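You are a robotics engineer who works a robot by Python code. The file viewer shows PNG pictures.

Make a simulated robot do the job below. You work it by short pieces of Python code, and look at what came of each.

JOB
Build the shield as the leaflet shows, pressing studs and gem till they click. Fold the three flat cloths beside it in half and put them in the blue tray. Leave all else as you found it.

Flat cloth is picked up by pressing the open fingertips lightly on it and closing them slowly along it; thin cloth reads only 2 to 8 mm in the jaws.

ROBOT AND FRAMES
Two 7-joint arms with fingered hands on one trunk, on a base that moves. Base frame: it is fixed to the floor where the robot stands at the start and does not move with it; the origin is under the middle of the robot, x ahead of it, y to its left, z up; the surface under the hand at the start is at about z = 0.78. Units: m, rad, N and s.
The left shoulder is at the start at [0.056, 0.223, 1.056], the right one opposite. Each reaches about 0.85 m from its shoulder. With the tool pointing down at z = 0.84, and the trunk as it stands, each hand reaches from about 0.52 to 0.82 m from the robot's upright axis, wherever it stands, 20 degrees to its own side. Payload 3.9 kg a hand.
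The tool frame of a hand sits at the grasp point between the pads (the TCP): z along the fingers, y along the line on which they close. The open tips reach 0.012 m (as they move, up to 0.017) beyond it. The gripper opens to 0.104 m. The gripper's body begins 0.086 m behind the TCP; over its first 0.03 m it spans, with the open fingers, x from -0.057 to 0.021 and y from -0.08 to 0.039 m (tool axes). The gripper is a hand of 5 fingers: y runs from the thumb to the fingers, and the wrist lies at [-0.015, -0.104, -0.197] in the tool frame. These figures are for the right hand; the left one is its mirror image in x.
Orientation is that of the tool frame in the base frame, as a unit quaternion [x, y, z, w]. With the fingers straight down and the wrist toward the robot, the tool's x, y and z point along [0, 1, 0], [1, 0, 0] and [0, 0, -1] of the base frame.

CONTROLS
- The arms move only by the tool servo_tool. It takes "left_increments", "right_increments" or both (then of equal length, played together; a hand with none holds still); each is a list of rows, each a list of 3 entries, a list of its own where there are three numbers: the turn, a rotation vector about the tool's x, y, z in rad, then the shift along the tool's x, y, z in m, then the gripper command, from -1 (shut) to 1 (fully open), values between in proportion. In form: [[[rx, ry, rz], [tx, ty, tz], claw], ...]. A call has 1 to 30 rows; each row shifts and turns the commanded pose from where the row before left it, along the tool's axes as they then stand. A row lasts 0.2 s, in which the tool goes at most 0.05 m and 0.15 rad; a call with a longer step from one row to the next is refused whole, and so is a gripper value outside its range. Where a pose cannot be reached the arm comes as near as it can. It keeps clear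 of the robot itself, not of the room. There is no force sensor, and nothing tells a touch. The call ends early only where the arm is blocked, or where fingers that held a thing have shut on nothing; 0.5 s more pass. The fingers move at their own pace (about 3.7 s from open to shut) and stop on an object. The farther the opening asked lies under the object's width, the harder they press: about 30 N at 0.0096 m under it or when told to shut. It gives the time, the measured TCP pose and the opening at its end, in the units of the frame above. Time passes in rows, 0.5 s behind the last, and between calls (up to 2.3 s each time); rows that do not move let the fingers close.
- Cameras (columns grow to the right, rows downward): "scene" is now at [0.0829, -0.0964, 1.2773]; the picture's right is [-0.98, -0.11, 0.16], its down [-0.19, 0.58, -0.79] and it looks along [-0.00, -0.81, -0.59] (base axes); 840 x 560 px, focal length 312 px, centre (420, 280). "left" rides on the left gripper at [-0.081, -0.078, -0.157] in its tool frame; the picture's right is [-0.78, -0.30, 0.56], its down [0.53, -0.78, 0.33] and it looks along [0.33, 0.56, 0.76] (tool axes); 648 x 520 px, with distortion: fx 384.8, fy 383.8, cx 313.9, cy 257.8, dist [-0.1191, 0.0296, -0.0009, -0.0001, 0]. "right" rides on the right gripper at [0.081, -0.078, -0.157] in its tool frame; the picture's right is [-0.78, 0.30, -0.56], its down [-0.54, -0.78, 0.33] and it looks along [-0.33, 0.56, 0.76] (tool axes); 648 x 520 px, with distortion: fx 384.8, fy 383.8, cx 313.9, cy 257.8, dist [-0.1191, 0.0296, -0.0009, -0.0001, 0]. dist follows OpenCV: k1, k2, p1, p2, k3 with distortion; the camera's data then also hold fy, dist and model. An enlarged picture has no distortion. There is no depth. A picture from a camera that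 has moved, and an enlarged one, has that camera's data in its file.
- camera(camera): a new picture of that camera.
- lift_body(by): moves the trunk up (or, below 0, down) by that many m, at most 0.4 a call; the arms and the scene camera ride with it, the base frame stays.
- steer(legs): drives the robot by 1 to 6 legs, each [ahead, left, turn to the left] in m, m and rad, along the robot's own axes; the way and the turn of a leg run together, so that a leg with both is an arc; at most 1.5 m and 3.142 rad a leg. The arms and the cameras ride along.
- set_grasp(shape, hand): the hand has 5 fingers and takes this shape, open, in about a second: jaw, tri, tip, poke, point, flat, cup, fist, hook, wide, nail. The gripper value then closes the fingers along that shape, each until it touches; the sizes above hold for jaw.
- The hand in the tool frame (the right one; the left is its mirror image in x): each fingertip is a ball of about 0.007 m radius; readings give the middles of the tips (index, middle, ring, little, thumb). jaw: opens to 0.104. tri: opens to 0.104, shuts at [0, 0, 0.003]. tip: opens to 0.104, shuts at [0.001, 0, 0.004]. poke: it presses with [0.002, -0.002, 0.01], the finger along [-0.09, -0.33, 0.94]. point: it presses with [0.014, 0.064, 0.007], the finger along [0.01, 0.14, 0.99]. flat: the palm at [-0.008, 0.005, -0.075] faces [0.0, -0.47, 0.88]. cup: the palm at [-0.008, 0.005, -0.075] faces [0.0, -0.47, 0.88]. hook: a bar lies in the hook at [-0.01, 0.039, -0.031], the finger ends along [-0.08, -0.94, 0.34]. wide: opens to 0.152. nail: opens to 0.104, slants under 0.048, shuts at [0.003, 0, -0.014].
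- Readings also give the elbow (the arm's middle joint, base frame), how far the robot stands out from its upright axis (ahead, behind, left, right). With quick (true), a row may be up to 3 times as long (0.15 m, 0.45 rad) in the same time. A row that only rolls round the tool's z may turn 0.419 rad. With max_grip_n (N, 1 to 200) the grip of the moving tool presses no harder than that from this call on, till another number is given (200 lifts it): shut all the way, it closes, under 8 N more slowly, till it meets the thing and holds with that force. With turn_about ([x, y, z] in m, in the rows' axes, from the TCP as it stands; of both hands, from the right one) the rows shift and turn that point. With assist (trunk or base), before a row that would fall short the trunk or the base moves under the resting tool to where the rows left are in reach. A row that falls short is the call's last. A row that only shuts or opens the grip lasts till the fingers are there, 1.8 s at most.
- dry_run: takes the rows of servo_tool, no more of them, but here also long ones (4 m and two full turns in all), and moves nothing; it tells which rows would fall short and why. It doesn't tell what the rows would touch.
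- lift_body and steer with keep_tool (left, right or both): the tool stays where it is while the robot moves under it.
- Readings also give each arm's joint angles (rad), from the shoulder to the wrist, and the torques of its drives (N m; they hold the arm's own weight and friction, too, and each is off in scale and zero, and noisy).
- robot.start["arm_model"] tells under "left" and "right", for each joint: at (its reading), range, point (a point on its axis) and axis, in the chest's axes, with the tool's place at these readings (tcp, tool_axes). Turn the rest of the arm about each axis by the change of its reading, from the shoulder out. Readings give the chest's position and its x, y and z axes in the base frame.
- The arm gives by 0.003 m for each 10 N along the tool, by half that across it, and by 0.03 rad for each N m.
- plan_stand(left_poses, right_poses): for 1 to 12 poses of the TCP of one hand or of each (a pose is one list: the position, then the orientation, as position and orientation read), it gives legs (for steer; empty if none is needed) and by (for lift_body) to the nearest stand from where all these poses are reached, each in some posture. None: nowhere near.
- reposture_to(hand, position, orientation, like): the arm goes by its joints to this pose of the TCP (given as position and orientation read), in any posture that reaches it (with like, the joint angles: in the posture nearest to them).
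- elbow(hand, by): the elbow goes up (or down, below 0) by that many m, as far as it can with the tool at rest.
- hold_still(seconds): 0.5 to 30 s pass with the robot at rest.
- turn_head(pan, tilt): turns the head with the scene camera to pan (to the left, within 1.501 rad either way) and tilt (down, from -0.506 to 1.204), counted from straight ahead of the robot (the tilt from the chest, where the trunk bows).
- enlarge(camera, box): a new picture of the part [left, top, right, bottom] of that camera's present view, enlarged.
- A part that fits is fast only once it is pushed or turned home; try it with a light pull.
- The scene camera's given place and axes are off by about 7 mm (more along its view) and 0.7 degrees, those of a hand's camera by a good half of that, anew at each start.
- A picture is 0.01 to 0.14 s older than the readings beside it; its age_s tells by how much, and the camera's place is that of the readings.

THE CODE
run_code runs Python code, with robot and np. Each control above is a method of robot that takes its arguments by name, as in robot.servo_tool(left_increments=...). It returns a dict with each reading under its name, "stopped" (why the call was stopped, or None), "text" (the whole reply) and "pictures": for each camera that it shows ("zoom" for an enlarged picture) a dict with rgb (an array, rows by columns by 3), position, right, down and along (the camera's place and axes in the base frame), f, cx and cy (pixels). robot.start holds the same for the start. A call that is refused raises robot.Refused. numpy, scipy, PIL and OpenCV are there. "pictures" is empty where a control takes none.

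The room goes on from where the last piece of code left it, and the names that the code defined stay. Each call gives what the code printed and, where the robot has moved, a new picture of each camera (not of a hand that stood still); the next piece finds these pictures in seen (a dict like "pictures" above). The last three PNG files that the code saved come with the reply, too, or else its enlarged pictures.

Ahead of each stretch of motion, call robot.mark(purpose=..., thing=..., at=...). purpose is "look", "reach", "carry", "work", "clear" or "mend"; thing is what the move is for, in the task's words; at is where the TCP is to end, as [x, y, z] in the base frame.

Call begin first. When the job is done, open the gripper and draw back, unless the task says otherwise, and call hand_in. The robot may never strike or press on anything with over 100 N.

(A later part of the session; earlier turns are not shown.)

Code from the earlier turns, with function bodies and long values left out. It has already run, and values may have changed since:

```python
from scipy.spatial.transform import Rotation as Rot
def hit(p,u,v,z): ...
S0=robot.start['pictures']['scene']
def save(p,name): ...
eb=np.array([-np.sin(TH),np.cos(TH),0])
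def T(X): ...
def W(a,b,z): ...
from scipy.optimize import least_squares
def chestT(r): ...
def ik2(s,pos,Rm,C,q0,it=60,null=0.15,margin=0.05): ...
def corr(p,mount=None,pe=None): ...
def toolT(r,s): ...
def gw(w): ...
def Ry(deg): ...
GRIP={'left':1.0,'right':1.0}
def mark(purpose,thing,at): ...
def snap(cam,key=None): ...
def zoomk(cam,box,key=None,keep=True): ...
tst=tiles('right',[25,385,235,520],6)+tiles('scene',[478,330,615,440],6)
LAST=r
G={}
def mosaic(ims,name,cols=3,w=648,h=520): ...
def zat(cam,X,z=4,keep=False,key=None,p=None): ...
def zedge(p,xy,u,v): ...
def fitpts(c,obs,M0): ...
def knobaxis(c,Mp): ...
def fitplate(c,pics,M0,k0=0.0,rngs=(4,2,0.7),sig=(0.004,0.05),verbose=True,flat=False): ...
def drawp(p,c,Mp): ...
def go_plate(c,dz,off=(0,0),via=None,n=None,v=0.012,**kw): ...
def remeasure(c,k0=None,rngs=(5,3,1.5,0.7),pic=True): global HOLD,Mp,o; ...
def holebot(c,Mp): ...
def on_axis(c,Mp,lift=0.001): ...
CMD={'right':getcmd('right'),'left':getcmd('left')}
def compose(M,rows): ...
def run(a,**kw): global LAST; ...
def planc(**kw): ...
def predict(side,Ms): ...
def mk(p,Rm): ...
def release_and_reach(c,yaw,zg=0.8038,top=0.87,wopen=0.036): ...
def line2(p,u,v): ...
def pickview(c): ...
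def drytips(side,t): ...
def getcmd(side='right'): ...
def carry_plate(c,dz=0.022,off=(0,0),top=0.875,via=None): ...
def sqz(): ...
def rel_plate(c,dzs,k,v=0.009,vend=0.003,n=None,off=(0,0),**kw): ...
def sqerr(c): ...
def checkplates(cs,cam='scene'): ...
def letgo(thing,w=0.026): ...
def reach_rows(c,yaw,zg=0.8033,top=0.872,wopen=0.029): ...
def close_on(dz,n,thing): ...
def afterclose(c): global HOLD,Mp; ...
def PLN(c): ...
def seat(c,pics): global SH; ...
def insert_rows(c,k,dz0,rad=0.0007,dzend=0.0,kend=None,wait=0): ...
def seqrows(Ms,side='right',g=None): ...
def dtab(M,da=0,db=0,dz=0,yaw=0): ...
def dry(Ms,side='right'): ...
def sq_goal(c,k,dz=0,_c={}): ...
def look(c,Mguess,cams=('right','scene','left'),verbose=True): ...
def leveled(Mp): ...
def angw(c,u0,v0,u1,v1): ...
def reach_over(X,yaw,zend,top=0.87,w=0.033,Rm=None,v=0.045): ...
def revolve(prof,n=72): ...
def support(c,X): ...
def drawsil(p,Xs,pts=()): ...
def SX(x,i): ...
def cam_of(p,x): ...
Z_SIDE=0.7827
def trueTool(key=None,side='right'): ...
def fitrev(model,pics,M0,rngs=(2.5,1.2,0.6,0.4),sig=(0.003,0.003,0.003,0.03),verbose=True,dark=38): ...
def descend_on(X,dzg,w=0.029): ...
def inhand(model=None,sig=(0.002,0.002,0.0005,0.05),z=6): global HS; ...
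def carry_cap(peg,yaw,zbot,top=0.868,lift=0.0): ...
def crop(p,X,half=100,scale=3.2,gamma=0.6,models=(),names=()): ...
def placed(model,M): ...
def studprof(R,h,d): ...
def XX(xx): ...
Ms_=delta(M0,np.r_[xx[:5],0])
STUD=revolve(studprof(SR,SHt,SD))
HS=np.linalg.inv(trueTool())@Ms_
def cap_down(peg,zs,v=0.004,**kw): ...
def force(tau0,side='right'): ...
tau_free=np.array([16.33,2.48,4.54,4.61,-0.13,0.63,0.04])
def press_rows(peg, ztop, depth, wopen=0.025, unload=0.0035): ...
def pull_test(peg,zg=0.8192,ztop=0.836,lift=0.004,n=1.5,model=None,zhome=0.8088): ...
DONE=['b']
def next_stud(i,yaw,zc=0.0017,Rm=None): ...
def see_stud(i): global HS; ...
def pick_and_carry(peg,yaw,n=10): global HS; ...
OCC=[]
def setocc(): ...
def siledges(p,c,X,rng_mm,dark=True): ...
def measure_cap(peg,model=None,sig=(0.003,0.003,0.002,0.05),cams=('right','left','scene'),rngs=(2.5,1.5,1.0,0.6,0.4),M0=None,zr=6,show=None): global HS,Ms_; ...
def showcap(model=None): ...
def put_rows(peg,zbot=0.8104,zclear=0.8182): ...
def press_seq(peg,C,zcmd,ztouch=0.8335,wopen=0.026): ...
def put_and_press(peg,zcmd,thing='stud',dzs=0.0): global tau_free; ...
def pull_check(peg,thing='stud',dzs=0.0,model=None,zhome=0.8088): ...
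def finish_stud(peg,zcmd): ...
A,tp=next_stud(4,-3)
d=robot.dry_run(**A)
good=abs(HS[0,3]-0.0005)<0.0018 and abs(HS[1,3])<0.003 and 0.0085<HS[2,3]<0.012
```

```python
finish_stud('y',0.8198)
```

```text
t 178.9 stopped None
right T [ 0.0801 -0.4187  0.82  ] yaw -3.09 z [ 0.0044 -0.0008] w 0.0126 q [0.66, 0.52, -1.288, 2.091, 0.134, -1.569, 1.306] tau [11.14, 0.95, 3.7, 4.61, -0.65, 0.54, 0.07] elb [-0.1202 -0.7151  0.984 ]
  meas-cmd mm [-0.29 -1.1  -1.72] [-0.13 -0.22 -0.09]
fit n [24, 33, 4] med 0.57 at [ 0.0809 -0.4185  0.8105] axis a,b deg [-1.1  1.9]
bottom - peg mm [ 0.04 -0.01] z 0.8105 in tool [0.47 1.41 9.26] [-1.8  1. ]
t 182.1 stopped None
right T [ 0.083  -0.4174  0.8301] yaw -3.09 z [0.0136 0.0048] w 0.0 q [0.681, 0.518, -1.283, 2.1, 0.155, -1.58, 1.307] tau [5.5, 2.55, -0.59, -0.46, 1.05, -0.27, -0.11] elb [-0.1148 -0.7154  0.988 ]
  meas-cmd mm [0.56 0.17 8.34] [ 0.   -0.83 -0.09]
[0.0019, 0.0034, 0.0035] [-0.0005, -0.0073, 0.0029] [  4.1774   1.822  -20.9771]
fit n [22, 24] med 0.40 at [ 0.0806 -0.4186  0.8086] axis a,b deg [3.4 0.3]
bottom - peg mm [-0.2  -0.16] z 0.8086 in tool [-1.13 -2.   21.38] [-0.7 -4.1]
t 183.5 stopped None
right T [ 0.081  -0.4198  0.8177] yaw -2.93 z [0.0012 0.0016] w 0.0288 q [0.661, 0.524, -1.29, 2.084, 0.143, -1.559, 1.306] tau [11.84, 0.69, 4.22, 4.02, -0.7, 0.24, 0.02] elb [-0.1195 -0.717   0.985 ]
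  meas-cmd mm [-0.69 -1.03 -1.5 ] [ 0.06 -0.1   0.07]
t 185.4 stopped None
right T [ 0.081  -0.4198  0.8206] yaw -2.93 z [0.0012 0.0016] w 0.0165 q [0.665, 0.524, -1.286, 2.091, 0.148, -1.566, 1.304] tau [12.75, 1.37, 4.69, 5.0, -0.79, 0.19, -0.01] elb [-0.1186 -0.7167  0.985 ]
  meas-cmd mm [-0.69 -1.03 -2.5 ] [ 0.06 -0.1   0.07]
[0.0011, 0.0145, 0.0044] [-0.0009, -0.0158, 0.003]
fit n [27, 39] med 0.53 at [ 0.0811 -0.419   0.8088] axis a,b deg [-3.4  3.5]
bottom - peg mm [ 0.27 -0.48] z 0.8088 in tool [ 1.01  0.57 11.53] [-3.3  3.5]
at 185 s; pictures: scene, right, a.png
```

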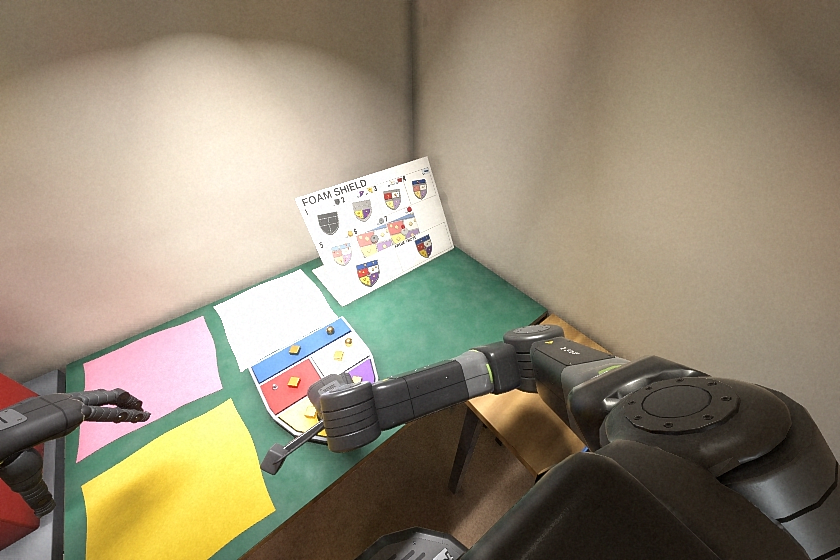

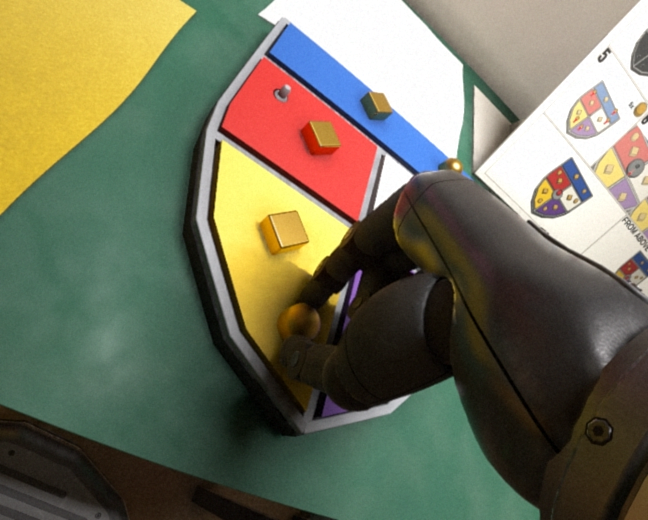

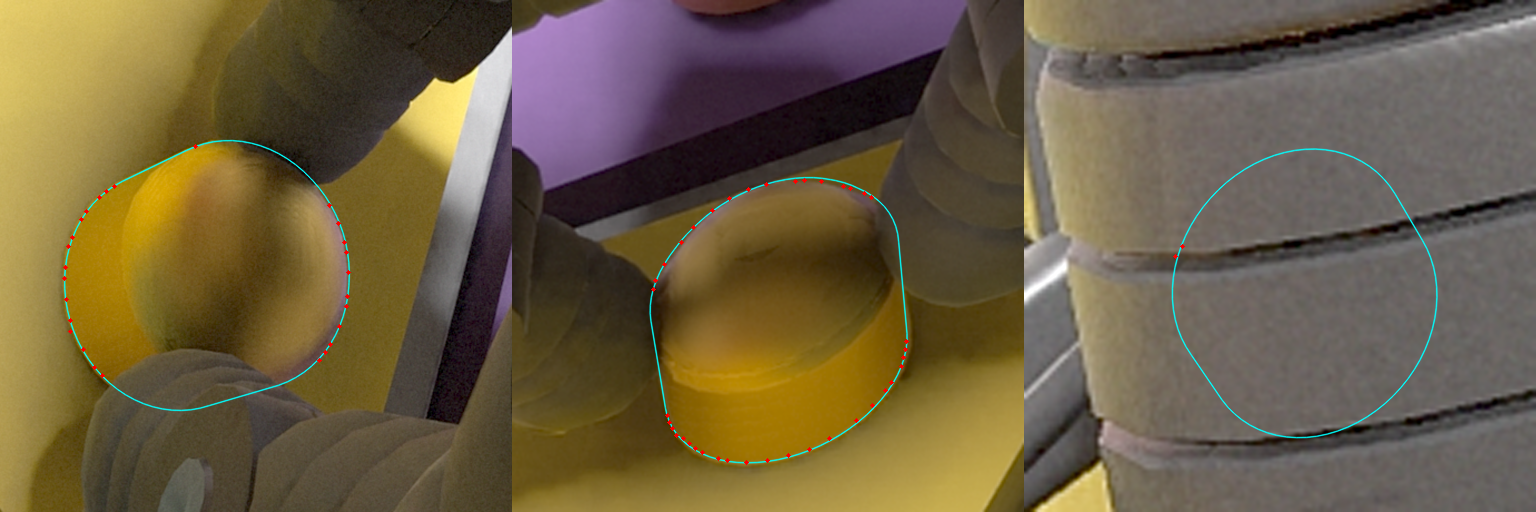

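```python
DONE.append('y');GRIP['right']=gw(0.027)
A,tp=next_stud(5,-10);d=robot.dry_run(**A);assert 'every row' in d['text'],d['text']
letgo('stud',0.027);OCC.clear()
mark('reach','stud',tp);r=run(A);see_stud(5)
BOSSPICS=[zat('scene',W(-0.18,-0.943,0.79),6)];save(BOSSPICS[0],'b.png')
good=abs(HS[0,3]-0.0005)<0.0018 and abs(HS[1,3])<0.003 and 0.0085<HS[2,3]<0.012
if good: pick_and_carry('r',-10)
```

```text
t 186.7 stopped None
right T [ 0.081  -0.4198  0.8217] yaw -2.93 z [0.0012 0.0016] w 0.0252 q [0.665, 0.524, -1.285, 2.093, 0.15, -1.567, 1.304] tau [11.56, 1.24, 4.23, 4.05, -0.74, 0.2, 0.0] elb [-0.1186 -0.7167  0.985 ]
  meas-cmd mm [-0.72 -0.93 -1.4 ] [ 0.06 -0.1   0.07]
t 191.2 stopped None
right T [-0.0462 -0.9011  0.7928] yaw -9.83 z [0. 0.] w 0.0318 q [0.782, 1.71, -1.688, 1.766, 0.063, -0.113, 1.564] tau [4.38, 10.35, 4.42, -0.15, -0.09, -0.07, -0.02] elb [-0.3335 -0.8798  1.232 ]
  meas-cmd mm [-0.09 -0.9  -1.8 ] [ 0.   -0.    0.17]
fit n [48] med 0.79 at [-0.0449 -0.9016  0.7816] axis a,b deg [0. 0.]
stud in tool [-0.2968  1.3173 11.2026]
t 193.0 stopped None
right T [-0.0462 -0.9011  0.7927] yaw -9.83 z [0. 0.] w 0.0165 q [0.782, 1.71, -1.688, 1.766, 0.063, -0.113, 1.564] tau [4.69, 10.86, 4.51, -0.61, -0.13, 0.0, 0.02] elb [-0.3335 -0.8798  1.232 ]
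  meas-cmd mm [-0.09 -0.9  -1.9 ] [ 0.   -0.    0.17]
[[0.0009, 0.0128, 0.004], [-0.0078, -0.0026, -0.0544], [-0.0248, -0.0068, -0.0607], [-0.0354, -0.0081, -0.0665], [0.0007, -0.0154, 0.0015]]
t 198.1 stopped None
right T [ 0.2256 -0.3598  0.8312] yaw -9.83 z [ 0.0018 -0.0041] w 0.0168 q [0.831, 0.159, -1.147, 1.497, 0.197, -1.478, 1.185] tau [15.76, -1.35, 4.31, 4.39, -0.73, 0.21, 0.07] elb [-0.0488 -0.6082  0.997 ]
  meas-cmd mm [-0.68 -1.01 -1.3 ] [-0.26 -0.02  0.17]
fit n [22, 20] med 0.40 at [ 0.2251 -0.3596  0.8224] axis a,b deg [-1.5  2. ]
bottom - peg mm [-0.33 -1.56] z 0.8224 in tool [ 0.43 -0.3   8.63] [-1.4  1.5]
at 198 s; pictures: scene, right, b.png, a.png
```

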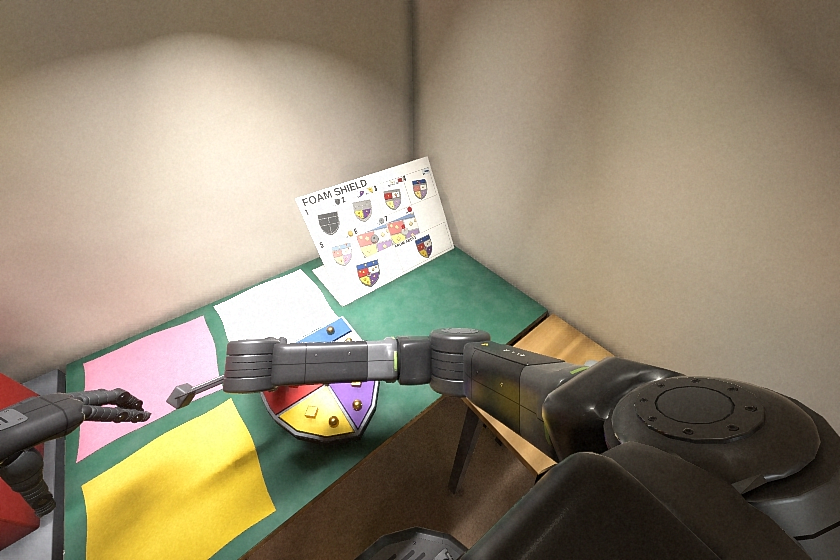

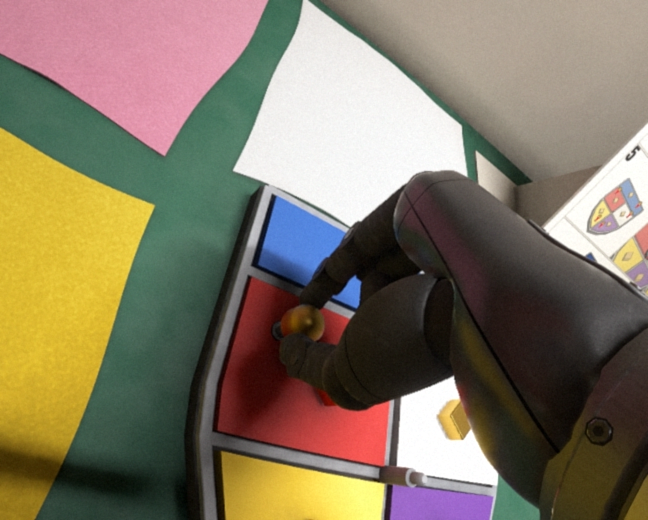

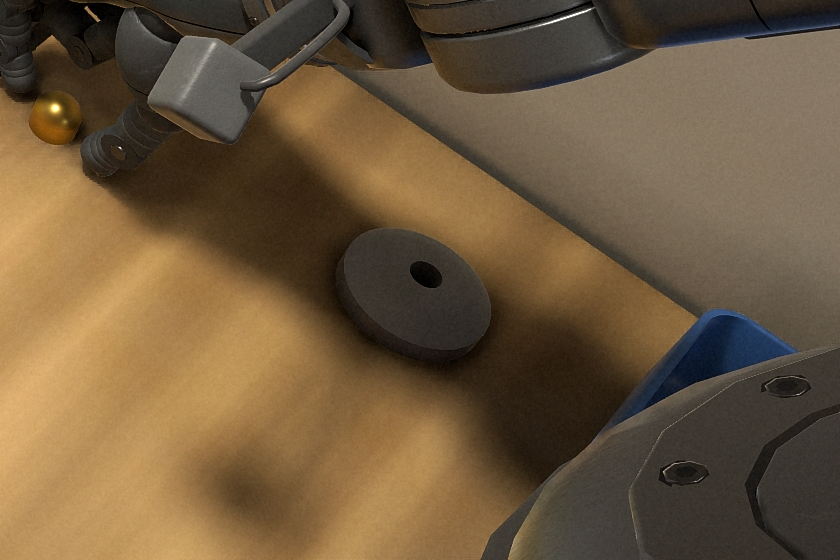

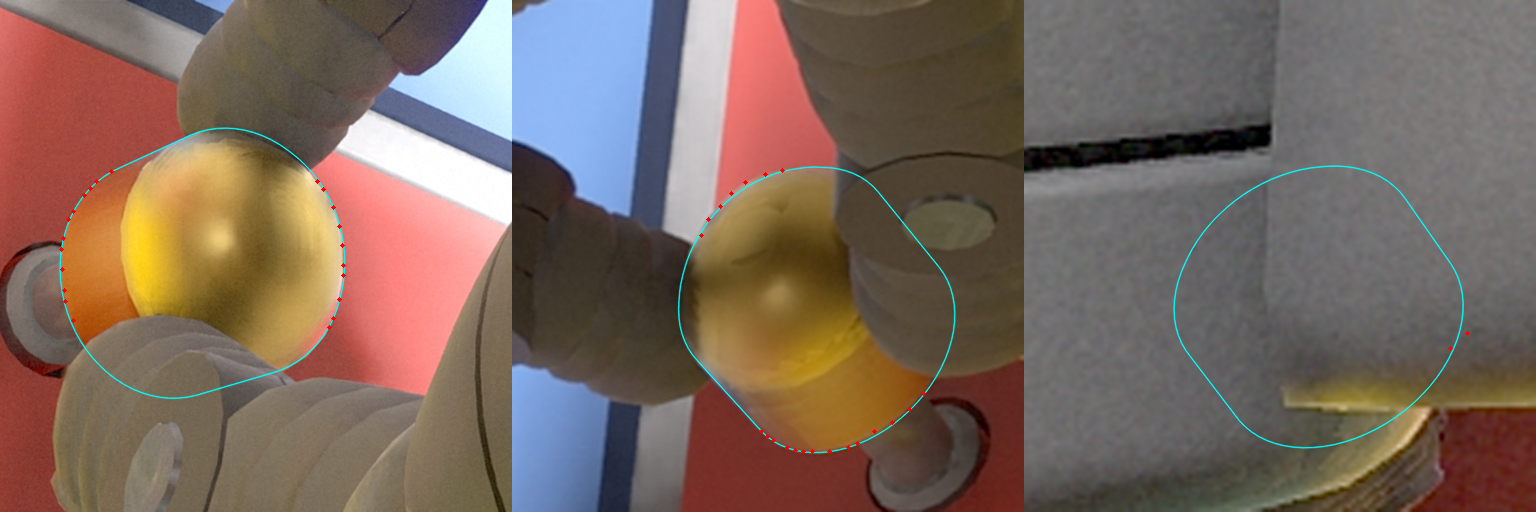

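```python
finish_stud('r',0.8175)
```

```text
t 199.6 stopped None
right T [ 0.2255 -0.3583  0.8197] yaw -9.83 z [ 0.0002 -0.0028] w 0.0168 q [0.817, 0.152, -1.154, 1.471, 0.182, -1.452, 1.19] tau [15.93, -2.0, 4.55, 4.27, -0.7, 0.34, -0.07] elb [-0.0507 -0.6057  0.994 ]
  meas-cmd mm [-1.09 -0.92 -0.82] [-0.16  0.04  0.17]
fit n [22, 22] med 0.44 at [ 0.2253 -0.3577  0.8107] axis a,b deg [-1.3  1.6]
bottom - peg mm [-0.16  0.26] z 0.8107 in tool [ 0.69 -0.19  8.92] [-1.1  1.3]
t 202.8 stopped None
right T [ 0.2269 -0.3568  0.829 ] yaw -9.83 z [0.0113 0.001 ] w 0.0 q [0.833, 0.152, -1.155, 1.477, 0.19, -1.457, 1.194] tau [7.98, 0.26, 0.27, -0.68, 0.61, -0.23, -0.08] elb [-0.0476 -0.6056  0.998 ]
  meas-cmd mm [-0.19  0.48 10.01] [-0.17 -0.63  0.17]
[0.0013, 0.0059, 0.004] [-0.0023, -0.0082, 0.004] [  5.5988   1.0013 -19.5353]
fit n [21, 25, 15] med 0.47 at [ 0.2255 -0.3583  0.8081] axis a,b deg [0.7 1.2]
bottom - peg mm [ 0.05 -0.34] z 0.8081 in tool [-1.52 -1.27 20.89] [-1.4 -1.3]
t 204.2 stopped None
right T [ 0.2254 -0.3596  0.8187] yaw -9.93 z [ 0.0002 -0.0028] w 0.0285 q [0.817, 0.155, -1.157, 1.473, 0.183, -1.449, 1.192] tau [15.9, -1.31, 4.19, 4.67, -0.78, 0.3, 0.04] elb [-0.0513 -0.607   0.994 ]
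  meas-cmd mm [-0.88 -1.23 -0.5 ] [-0.16  0.04  0.07]
t 206.1 stopped None
right T [ 0.2252 -0.3592  0.8217] yaw -9.93 z [ 0.0018 -0.0041] w 0.018 q [0.82, 0.155, -1.154, 1.478, 0.185, -1.456, 1.19] tau [17.05, -1.78, 4.72, 4.73, -0.75, 0.27, -0.03] elb [-0.0504 -0.6066  0.995 ]
  meas-cmd mm [-1.02 -0.85 -1.4 ] [-0.26 -0.02  0.07]
[0.0002, 0.015, 0.0043] [0.0, -0.0163, 0.0027]
fit n [29, 24] med 0.49 at [ 0.225  -0.3577  0.81  ] axis a,b deg [-4.2  5.8]
bottom - peg mm [-0.48  0.31] z 0.8100 in tool [ 1.77 -0.47 11.38] [-4.6  4.7]
at 206 s; pictures: scene, right, a.png
```

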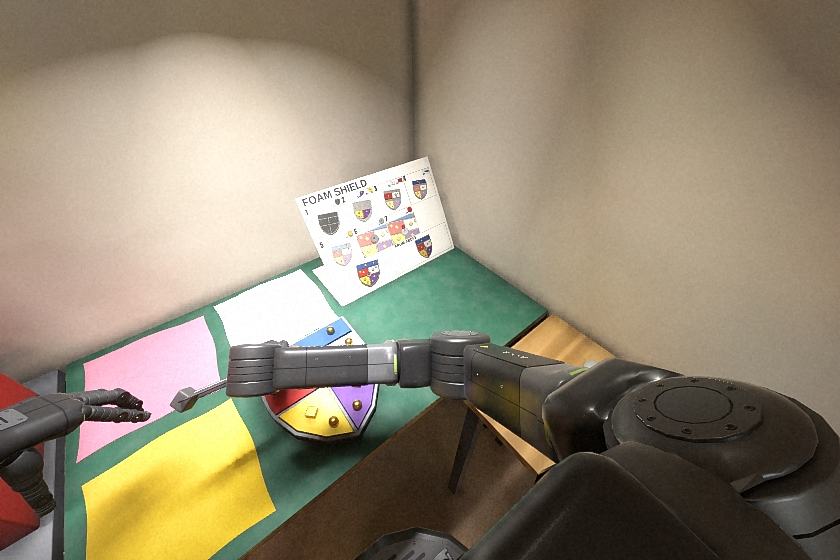

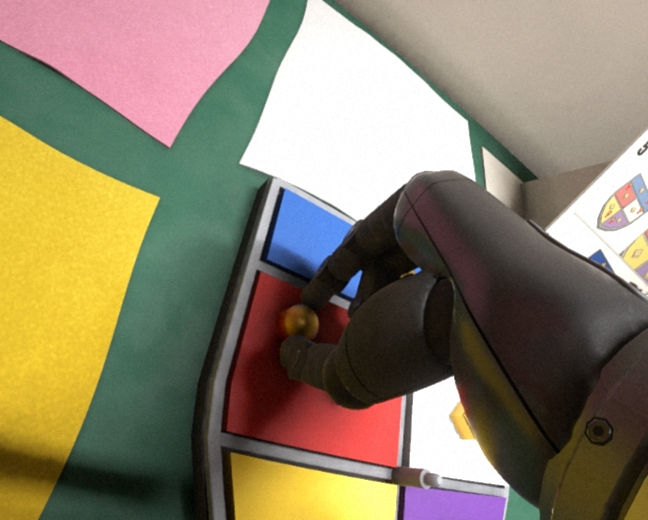

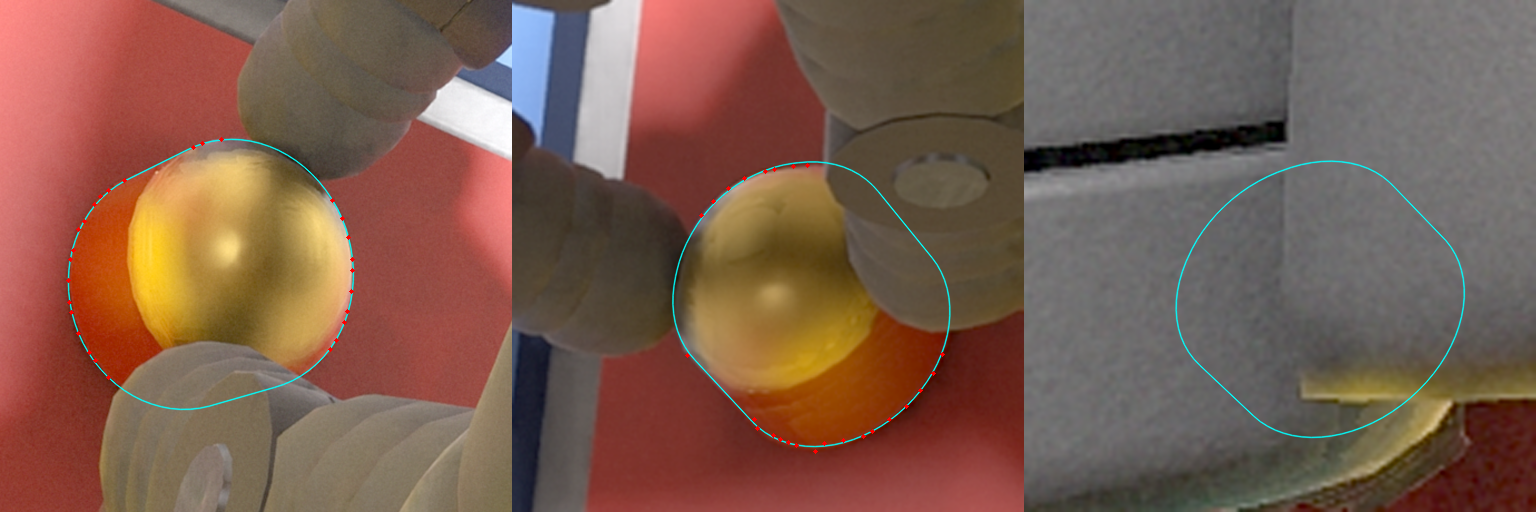

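```python
pics=measure_cap.pics[:2]
M_=fitrev(STUD,pics,mk(W(*G['peg_r'],0.8092),np.eye(3)),sig=(0.0001,0.0001,0.003,0.001),rngs=(1.5,1,0.6,0.4))
OCC.clear()
bp_=[tst[6],tst[7],BOSSPICS[0]];cb=[corr(p) for p in bp_]
X0=hit(cb[0],714,247,Z_SIDE+0.006);xb=np.r_[X0[:2],0.0265,0.009]
def BX(xb,d=0.003): return revolve(studprof(xb[2],xb[3],d))+np.r_[xb[:2],Z_SIDE]
for rng in (3,2,1,0.6):
    dat=[(c,siledges(p,c,BX(xb),rng,False)) for p,c in zip(bp_[:2],cb[:2])]
    f=lambda xb:np.concatenate([support(c,BX(xb))[0][[e[0] for e in E]]-np.array([e[1] for e in E]) for c,E in dat])
    s=least_squares(f,xb,loss='cauchy',x_scale=0.001);xb=s.x
print(T(np.r_[xb[:2],0]),xb[2:],np.median(abs(s.fun)))
print('hole top z',zedge(bp_[0],T(np.r_[xb[:2],0])[:2],725.5,228.5))
mosaic([crop(p,np.r_[xb[:2],0.79],100,2.56,0.8,models=[BX(xb)])['rgb'] for p in bp_[1:]],'a.png',2,512,512)
print('wall/table edge',T(hit(cb[2],500,185,Z_SIDE)),T(hit(cb[2],690,312,Z_SIDE)),'tray corner',T(hit(cb[2],712,311,Z_SIDE+0.04)))
```

```text
fit n [28, 24] med 0.35 at [ 0.2253 -0.358   0.8084] axis a,b deg [0. 0.]
[-0.1808 -0.9393  0.    ] [0.026  0.0087] 0.09540973731085955
hole top z (np.float64(0.8002918451741761), np.float64(0.00015514294966311918))
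wall/table edge [-0.1782 -1.0166  0.7827] [-0.252  -1.0178  0.7827] tray corner [-0.2546 -0.9853  0.8227]
at 206 s; pictures: a.png
```

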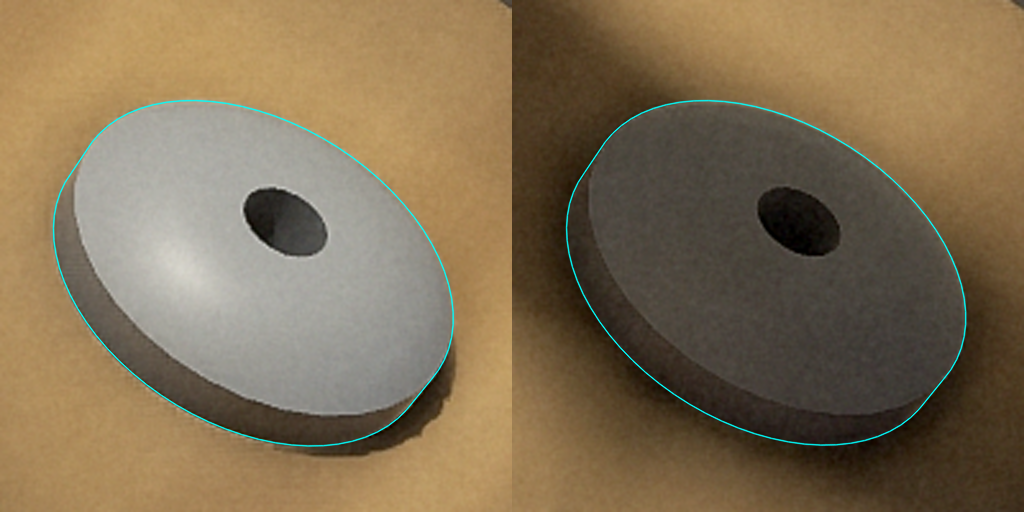

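```python
DONE.append('r')
BOSS0=np.r_[xb[:2],Z_SIDE];BR,BH,BD=0.026,0.0088,0.0092
def bossprof():
    pr=studprof(BR,BH,BD+0.0004);return [p for p in pr if p[0]>0.0057]+[(0.0057,0.0177)]
BOSS=revolve(bossprof())
def Rtilt(yaw,roll=0,pitch=0):
    # roll>0: the top of the hand leans toward tool +x; pitch>0: toward tool +y
    return Ry(yaw)@Rot.from_rotvec([np.radians(pitch),-np.radians(roll),0]).as_matrix()
print(T(Rtilt(0,12)@np.array([0,0,-0.2])+W(0,0,0)))
box=np.array([[x_,y_,z_] for x_ in(-0.058,0.024) for y_ in(-0.068,0.04) for z_ in(-0.129,-0.03)]+[[-0.01,0.06,-0.02],[0.01,0.06,-0.02]])
C=chestT(LAST)
for yaw_,roll in ((-10,12),(-20,12),(-30,15),(-20,20)):
    Rm=Rtilt(yaw_,roll);tp=BOSS0+[0,0,0.0095];q,e,m,P=ik2('right',tp,Rm,C,np.array([0.782,1.71,-1.688,1.766,0.063,-0.113,1.564]),null=0.05)
    print(yaw_,roll,q.round(2),round(e,4),round(m,2),'elbow',T(P[3]).round(3),'wrist',T(P[5]).round(3),'hand min b',T(box@Rm.T+tp)[:,1].min().round(3))
    q,e,m,P=ik2('right',W(*G['peg_c'],0.845),Rm,C,LAST['right_joint angles'],null=0.05);print('   place',q.round(2),round(e,4),round(m,2))
S0['key']='scene0';GEM0=hit(corr(S0),674,323.5,Z_SIDE+0.007);print('gem',T(GEM0))
```

```text
[0.     0.0416 0.1956]
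-10 12 [ 1.32  2.03 -2.3   1.85 -0.54 -0.15  1.76] 0.0 0.26 elbow [-0.441 -0.84   1.238] wrist [-0.279 -0.895  0.988] hand min b -0.996
   place [ 0.82  0.37 -1.22  1.81  0.21 -1.72  1.16] 0.0 0.29
-20 12 [ 1.15  1.96 -2.22  1.9  -0.45 -0.35  1.9 ] 0.0 0.35 elbow [-0.415 -0.851  1.253] wrist [-0.27  -0.879  0.988] hand min b -1.0
   place [ 0.82  0.31 -1.2   1.75  0.18 -1.83  1.28] 0.0 0.18
-30 15 [ 0.95  1.88 -2.08  1.97 -0.27 -0.59  1.93] 0.0 0.48 elbow [-0.386 -0.862  1.259] wrist [-0.253 -0.855  0.987] hand min b -1.001
   place [ 0.85  0.23 -1.21  1.64  0.18 -1.96  1.38] 0.0007 0.05
-20 20 [ 0.96  1.88 -2.12  1.97 -0.42 -0.58  1.87] 0.0 0.44 elbow [-0.387 -0.861  1.258] wrist [-0.261 -0.853  0.983] hand min b -0.995
   place [ 0.87  0.24 -1.26  1.66  0.17 -1.92  1.23] 0.0 0.09
gem [-0.6619 -0.8001  0.7897]
at 206 s; pictures: none, as the robot has not moved
```

```python
ps=snap('scene');pl=snap('left');pr=snap('right')
from PIL import Image
Image.fromarray(ps['rgb']).save('s.png');Image.fromarray(pl['rgb']).save('l.png');Image.fromarray(pr['rgb']).save('r.png')
```

```text
at 206 s; pictures: s.png, l.png, r.png
```

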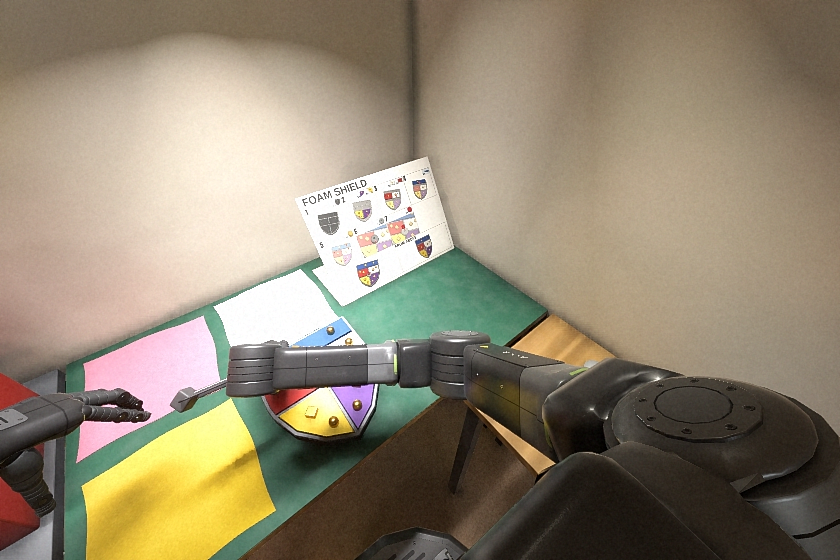

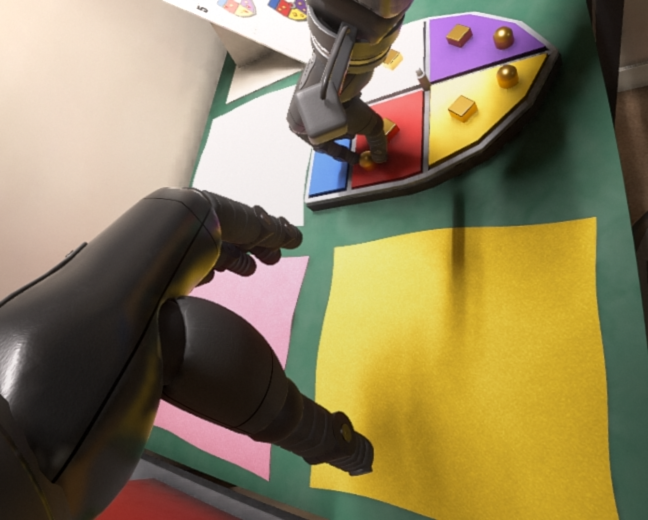

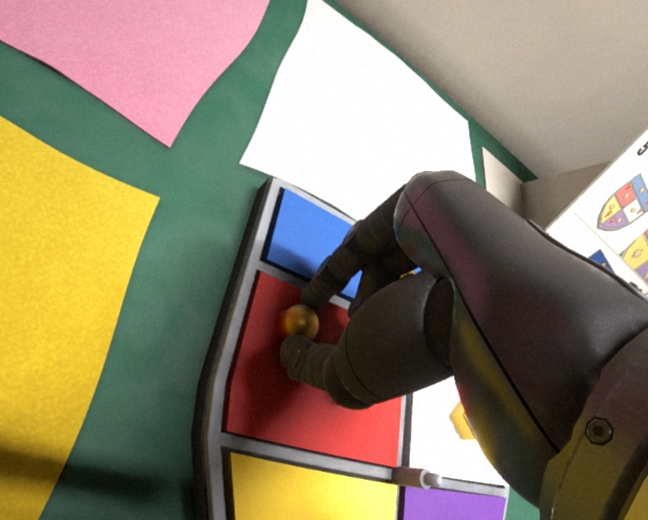

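```python
z=zoomk('scene',[325,195,460,285],keep=False);save(z,'a.png')
print(T(BOSS0) if len(BOSS0)==3 else BOSS0, GEM0, BOSS.shape)
```

```text
[-0.1808 -0.9393  0.7827] [-0.63   -0.8032  0.7897] (792, 3)
at 206 s; pictures: a.png
```

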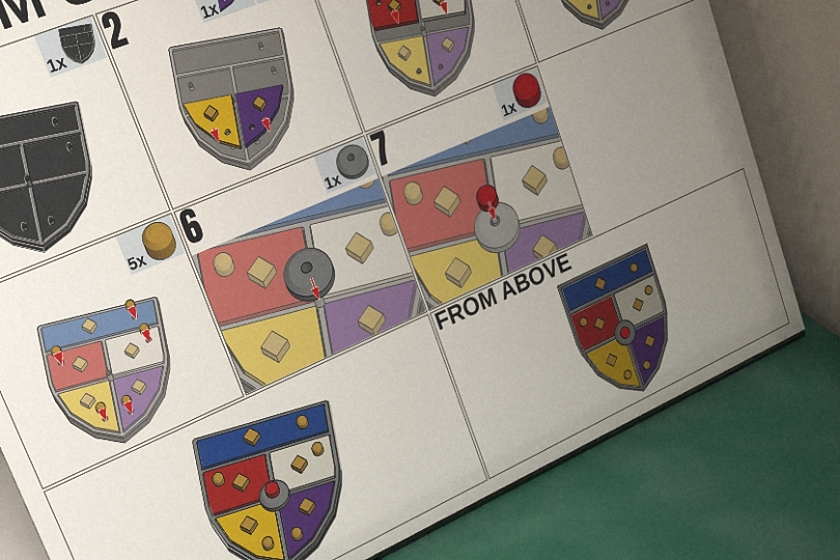

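```python
print(T(GEM0),T(BOSS0))
Rb=Rtilt(-10,12)
C=CMD['right'];up=C[:3,3].copy();up[2]=0.885
tp=BOSS0+np.array([0,0,0.024]);ov=tp.copy();ov[2]=0.875;ov+=0.012*eb
gsave=GRIP['right'];GRIP['right']=gw(0.027)
A=planc(right=[(up,C[:3,:3]),(ov,Rb),(tp,Rb)],gr=gw(0.072),gfrac=(0.15,0.7),blend=0.04,vend=0.008,v=0.047)
GRIP['right']=gsave
print(len(A['right_increments']));print(robot.dry_run(**A)['text'][:500])
Ms=[];M=CMD['right'].copy()
for row in A['right_increments']:
    M=compose(M,[row]);Ms.append(M)
predict('right',Ms[::2]+[Ms[-1]])
```

```text
[-0.6619 -0.8001  0.7897] [-0.1808 -0.9393  0.7827]
21
every row is in reach
right fingertips at the last pose, as now bent (base frame): [[-0.211, -1.104, 0.801], [-0.226, -1.093, 0.857], [-0.235, -1.104, 0.868], [-0.242, -1.111, 0.876], [-0.238, -1.089, 0.802]]
pred [ 0.86  0.17 -1.17  1.51  0.23 -1.48  1.21] err 0.0000 margin 0.52 elbow [-0.042 -0.609  1.005] wrist [ 0.121 -0.355  1.036]
pred [ 0.92  0.26 -1.17  1.69  0.32 -1.61  1.22] err 0.0000 margin 0.40 elbow [-0.036 -0.64   1.025] wrist [ 0.104 -0.377  1.082]
pred [ 0.88  0.52 -1.19  1.98  0.36 -1.64  1.27] err 0.0000 margin 0.37 elbow [-0.073 -0.718  1.031] wrist [ 0.052 -0.446  1.081]
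pred [ 0.82  0.8  -1.21  2.21  0.39 -1.59  1.3 ] err 0.0000 margin 0.31 elbow [-0.127 -0.788  1.055] wrist [ 0.    -0.514  1.08 ]
pred [ 0.73  1.12 -1.19  2.37  0.38 -1.44  1.31] err 0.0000 margin 0.14 elbow [-0.2   -0.846  1.1  ] wrist [-0.052 -0.583  1.078]
pred [ 0.6   1.47 -1.19  2.45  0.33 -1.17  1.36] err 0.0000 margin 0.06 elbow [-0.278 -0.877  1.177] wrist [-0.103 -0.651  1.077]
pred [ 0.49  1.79 -1.29  2.44  0.16 -0.82  1.49] err 0.0000 margin 0.08 elbow [-0.333 -0.872  1.268] wrist [-0.155 -0.719  1.075]
pred [ 0.53  2.   -1.51  2.33 -0.13 -0.52  1.7 ] err 0.0000 margin 0.19 elbow [-0.369 -0.851  1.322] wrist [-0.207 -0.788  1.074]
pred [ 0.74  2.12 -1.77  2.14 -0.44 -0.25  1.87] err 0.0000 margin 0.37 elbow [-0.416 -0.831  1.33 ] wrist [-0.259 -0.856  1.072]
pred [ 1.03  2.07 -2.05  1.95 -0.61 -0.16  1.92] err 0.0000 margin 0.49 elbow [-0.436 -0.836  1.284] wrist [-0.279 -0.89   1.03 ]
pred [ 1.18  2.03 -2.19  1.88 -0.66 -0.17  1.94] err 0.0000 margin 0.37 elbow [-0.434 -0.842  1.258] wrist [-0.279 -0.895  1.003]
pred [ 1.18  2.03 -2.19  1.88 -0.66 -0.17  1.94] err 0.0000 margin 0.37 elbow [-0.434 -0.842  1.258] wrist [-0.279 -0.895  1.003]
at 206 s; pictures: scene
```

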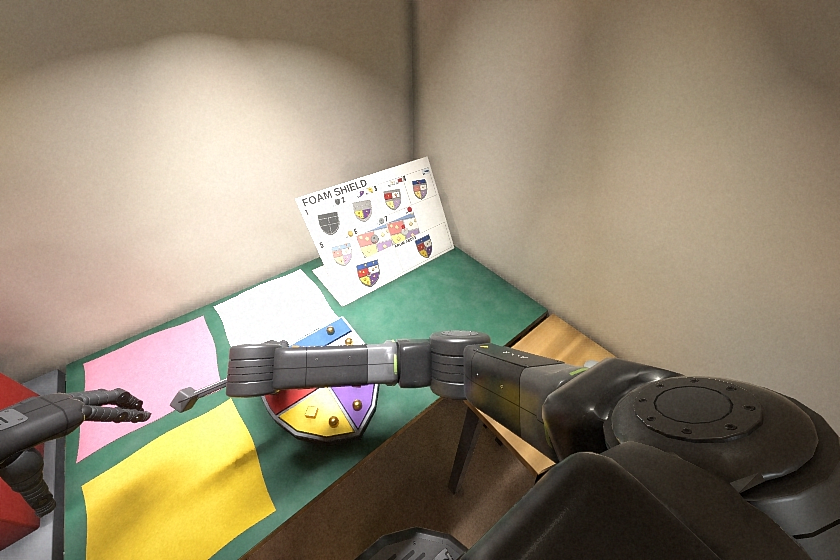

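```python
def rowsM(A,side='right'):
    Ms=[];M=CMD[side].copy()
    for row in A[side+'_increments']:
        M=compose(M,[row]);Ms.append(M)
    return Ms
up[2]=0.875
GRIP['right']=gw(0.027)
A=planc(right=[(up,C[:3,:3]),(W(0.09,-0.76,0.872),Rtilt(-14,6)),(ov,Rb),(tp,Rb)],gr=gw(0.072),gfrac=(0.15,0.7),blend=0.06,vend=0.008,v=0.047)
GRIP['right']=gsave
Ms=rowsM(A);print(len(Ms));print(np.array([T(M[:3,3]) for M in Ms]).round(3))
predict('right',Ms[::2]+[Ms[-1]]);print(robot.dry_run(**A)['text'][:100])
```

```text
22
[[ 0.226 -0.358  0.838]
 [ 0.225 -0.362  0.865]
 [ 0.214 -0.395  0.875]
 [ 0.2   -0.437  0.874]
 [ 0.185 -0.479  0.874]
 [ 0.171 -0.522  0.874]
 [ 0.157 -0.564  0.873]
 [ 0.142 -0.606  0.873]
 [ 0.128 -0.649  0.873]
 [ 0.113 -0.691  0.873]
 [ 0.097 -0.731  0.872]
 [ 0.072 -0.765  0.872]
 [ 0.038 -0.792  0.873]
 [ 0.    -0.816  0.873]
 [-0.038 -0.839  0.873]
 [-0.076 -0.862  0.874]
 [-0.114 -0.886  0.874]
 [-0.152 -0.909  0.875]
 [-0.177 -0.928  0.861]
 [-0.181 -0.935  0.834]
 [-0.181 -0.938  0.814]
 [-0.181 -0.939  0.807]]
pred [ 0.86  0.17 -1.17  1.51  0.23 -1.48  1.21] err 0.0000 margin 0.52 elbow [-0.042 -0.609  1.005] wrist [ 0.121 -0.355  1.036]
pred [ 0.91  0.29 -1.16  1.68  0.31 -1.57  1.21] err 0.0000 margin 0.43 elbow [-0.041 -0.647  1.022] wrist [ 0.109 -0.389  1.072]
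pred [ 0.87  0.54 -1.15  1.88  0.38 -1.55  1.21] err 0.0000 margin 0.46 elbow [-0.076 -0.724  1.033] wrist [ 0.081 -0.468  1.072]
pred [ 0.83  0.81 -1.13  2.02  0.44 -1.46  1.2 ] err 0.0000 margin 0.50 elbow [-0.126 -0.79   1.058] wrist [ 0.054 -0.546  1.071]
pred [ 0.76  1.07 -1.09  2.08  0.5  -1.29  1.16] err 0.0000 margin 0.43 elbow [-0.186 -0.84   1.097] wrist [ 0.026 -0.625  1.071]
pred [ 0.68  1.32 -1.07  2.08  0.57 -1.07  1.12] err 0.0000 margin 0.43 elbow [-0.245 -0.869  1.146] wrist [-0.004 -0.702  1.07 ]
pred [ 0.56  1.59 -1.09  2.14  0.53 -0.82  1.17] err 0.0000 margin 0.38 elbow [-0.3   -0.879  1.213] wrist [-0.061 -0.759  1.07 ]
pred [ 0.49  1.85 -1.27  2.18  0.29 -0.55  1.39] err 0.0000 margin 0.33 elbow [-0.341 -0.868  1.285] wrist [-0.137 -0.802  1.071]
pred [ 0.65  2.03 -1.6   2.15 -0.09 -0.33  1.64] err 0.0000 margin 0.36 elbow [-0.387 -0.847  1.319] wrist [-0.213 -0.845  1.071]
pred [ 0.95  2.13 -1.93  2.02 -0.39 -0.15  1.73] err 0.0000 margin 0.44 elbow [-0.441 -0.828  1.305] wrist [-0.275 -0.883  1.057]
pred [ 1.19  2.05 -2.17  1.9  -0.49 -0.15  1.75] err 0.0000 margin 0.39 elbow [-0.442 -0.837  1.259] wrist [-0.279 -0.894  1.01 ]
pred [ 1.23  2.04 -2.22  1.88 -0.51 -0.15  1.76] err 0.0000 margin 0.35 elbow [-0.442 -0.839  1.252] wrist [-0.279 -0.895  1.003]
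every row is in reach
right fingertips at the last pose, as now bent (base frame): [[-0.211, -1.104,
at 206 s; pictures: scene
```

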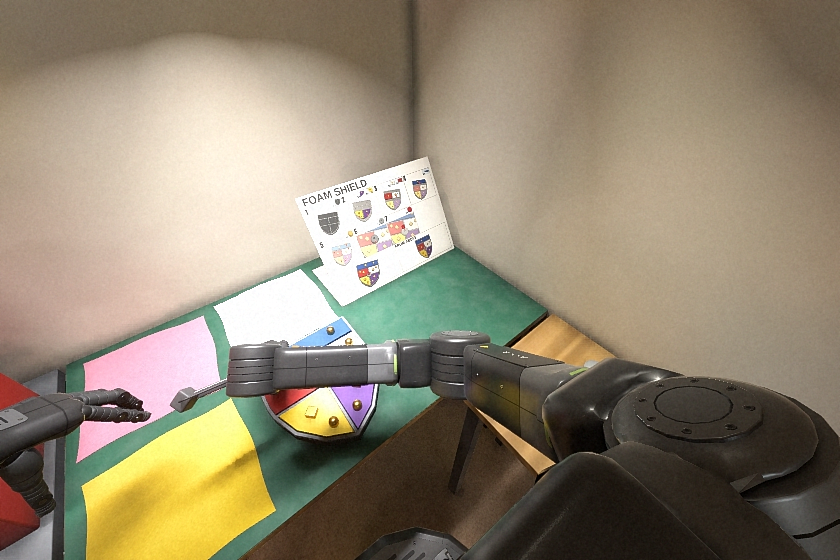

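```python
r=letgo('stud',0.027)
mark('reach','boss',tp);r=run(A);OCC.clear()
print(r['right_fingertips'])
pr=snap('right');a=zat('right',BOSS0+[0,0,0.008],3.5,p=pr)
Mb=fitrev(BOSS,[a],mk(BOSS0,np.eye(3)),sig=(0.004,0.004,0.0005,0.0001),rngs=(4,2,1,0.5))
mosaic(fitrev.ims,'a.png',1)
print('boss in tool',(np.linalg.inv(toolT(LAST,'right'))@Mb)[:3,3]*1e3)
```

```text
t 207.5 stopped None
right T [ 0.2254 -0.3592  0.8219] yaw -9.93 z [ 0.0018 -0.0041] w 0.0279 q [0.82, 0.155, -1.154, 1.478, 0.187, -1.456, 1.19] tau [15.72, -1.74, 4.47, 4.29, -0.73, 0.24, 0.0] elb [-0.0504 -0.6066  0.995 ]
  meas-cmd mm [-0.83 -0.78 -1.2 ] [-0.26 -0.02  0.07]
t 213.1 stopped None
right T [-0.1807 -0.9409  0.8041] yaw -9.88 z [-0.0325 -0.2017] w 0.0708 q [1.213, 2.037, -2.201, 1.885, -0.532, -0.157, 1.791] tau [-0.19, 5.28, 3.75, 0.0, -0.11, -0.45, 0.08] elb [-0.4394 -0.8441  1.252 ]
  meas-cmd mm [ 0.12 -1.54 -2.6 ] [ 0.11 -0.24  0.12]
[[0.0001, 0.0428, 0.0038], [-0.0095, -0.0039, -0.0464], [-0.0251, -0.0066, -0.0559], [-0.0359, -0.0081, -0.062], [-0.0004, -0.0438, 0.003]]
fit n [47] med 0.21 at [-0.1801 -0.9396  0.7836] axis a,b deg [-0.  0.]
boss in tool [ 5.4852  0.3471 19.7854]
at 213 s; pictures: scene, right, a.png
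```

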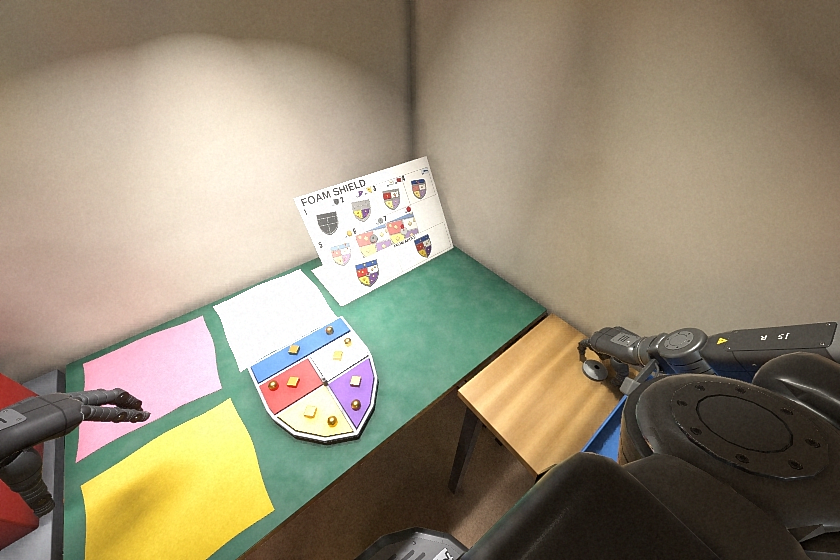

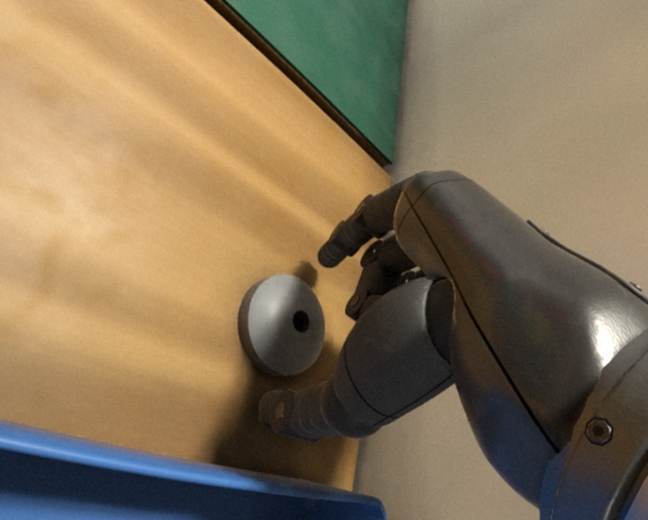

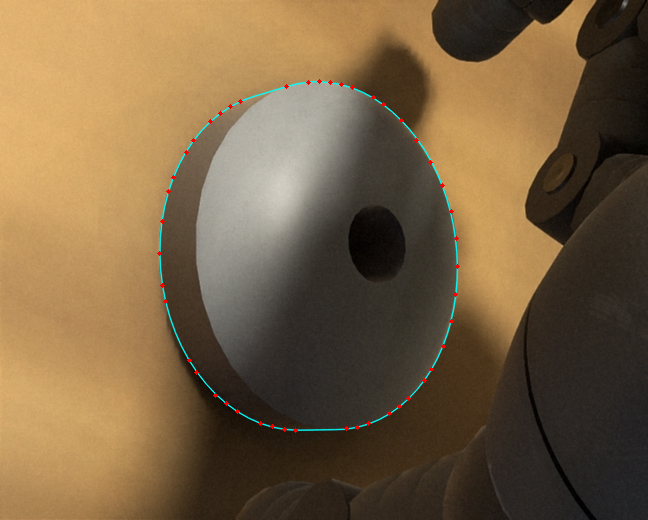

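```python
C=CMD['right'];Mt=toolT(LAST,'right');off=C[:3,3]-Mt[:3,3]
ctr=Mb[:3,3].copy();ctr[2]=0.7891
tp=ctr-Rb@np.array([0.0,-0.0005,0.0045])+off
mid=(C[:3,3]+tp)/2;mid[:2]=tp[:2]
A=seqrows([mk(mid,C[:3,:3]),mk(tp+[0,0,0.002],C[:3,:3]),mk(tp,C[:3,:3])],g=gw(0.064))
mark('reach','boss',tp);r=run(A)
a=zat('right',BOSS0+[0,0,0.008],3.5)
Mb=fitrev(BOSS,[a],Mb,sig=(0.004,0.004,0.0005,0.0001),rngs=(2,1,0.5));mosaic(fitrev.ims,'a.png',1)
Mt=toolT(LAST,'right');print(r['right_fingertips']);print('boss mid-rim in tool',(np.linalg.inv(Mt)@np.r_[Mb[:3,3]+[0,0,0.0055],1])[:3]*1e3)
```

```text
t 214.0 stopped None
right T [-0.18   -0.9386  0.7939] yaw -9.89 z [-0.034  -0.2005] w 0.0636 q [1.267, 2.023, -2.26, 1.871, -0.548, -0.169, 1.794] tau [-0.02, 5.32, 3.81, -0.2, -0.27, -0.29, 0.05] elb [-0.4388 -0.846   1.243 ]
  meas-cmd mm [-0.47 -1.35 -2.2 ] [ 0.21 -0.18  0.11]
fit n [47] med 0.30 at [-0.1803 -0.9394  0.7838] axis a,b deg [-0.  0.]
[[0.0003, 0.038, 0.0042], [-0.0095, -0.0039, -0.0464], [-0.0248, -0.0068, -0.055], [-0.0359, -0.0081, -0.062], [-0.0002, -0.0396, 0.0027]]
boss mid-rim in tool [ 0.0942 -0.1779  4.7137]
at 214 s; pictures: scene, right, a.png
```

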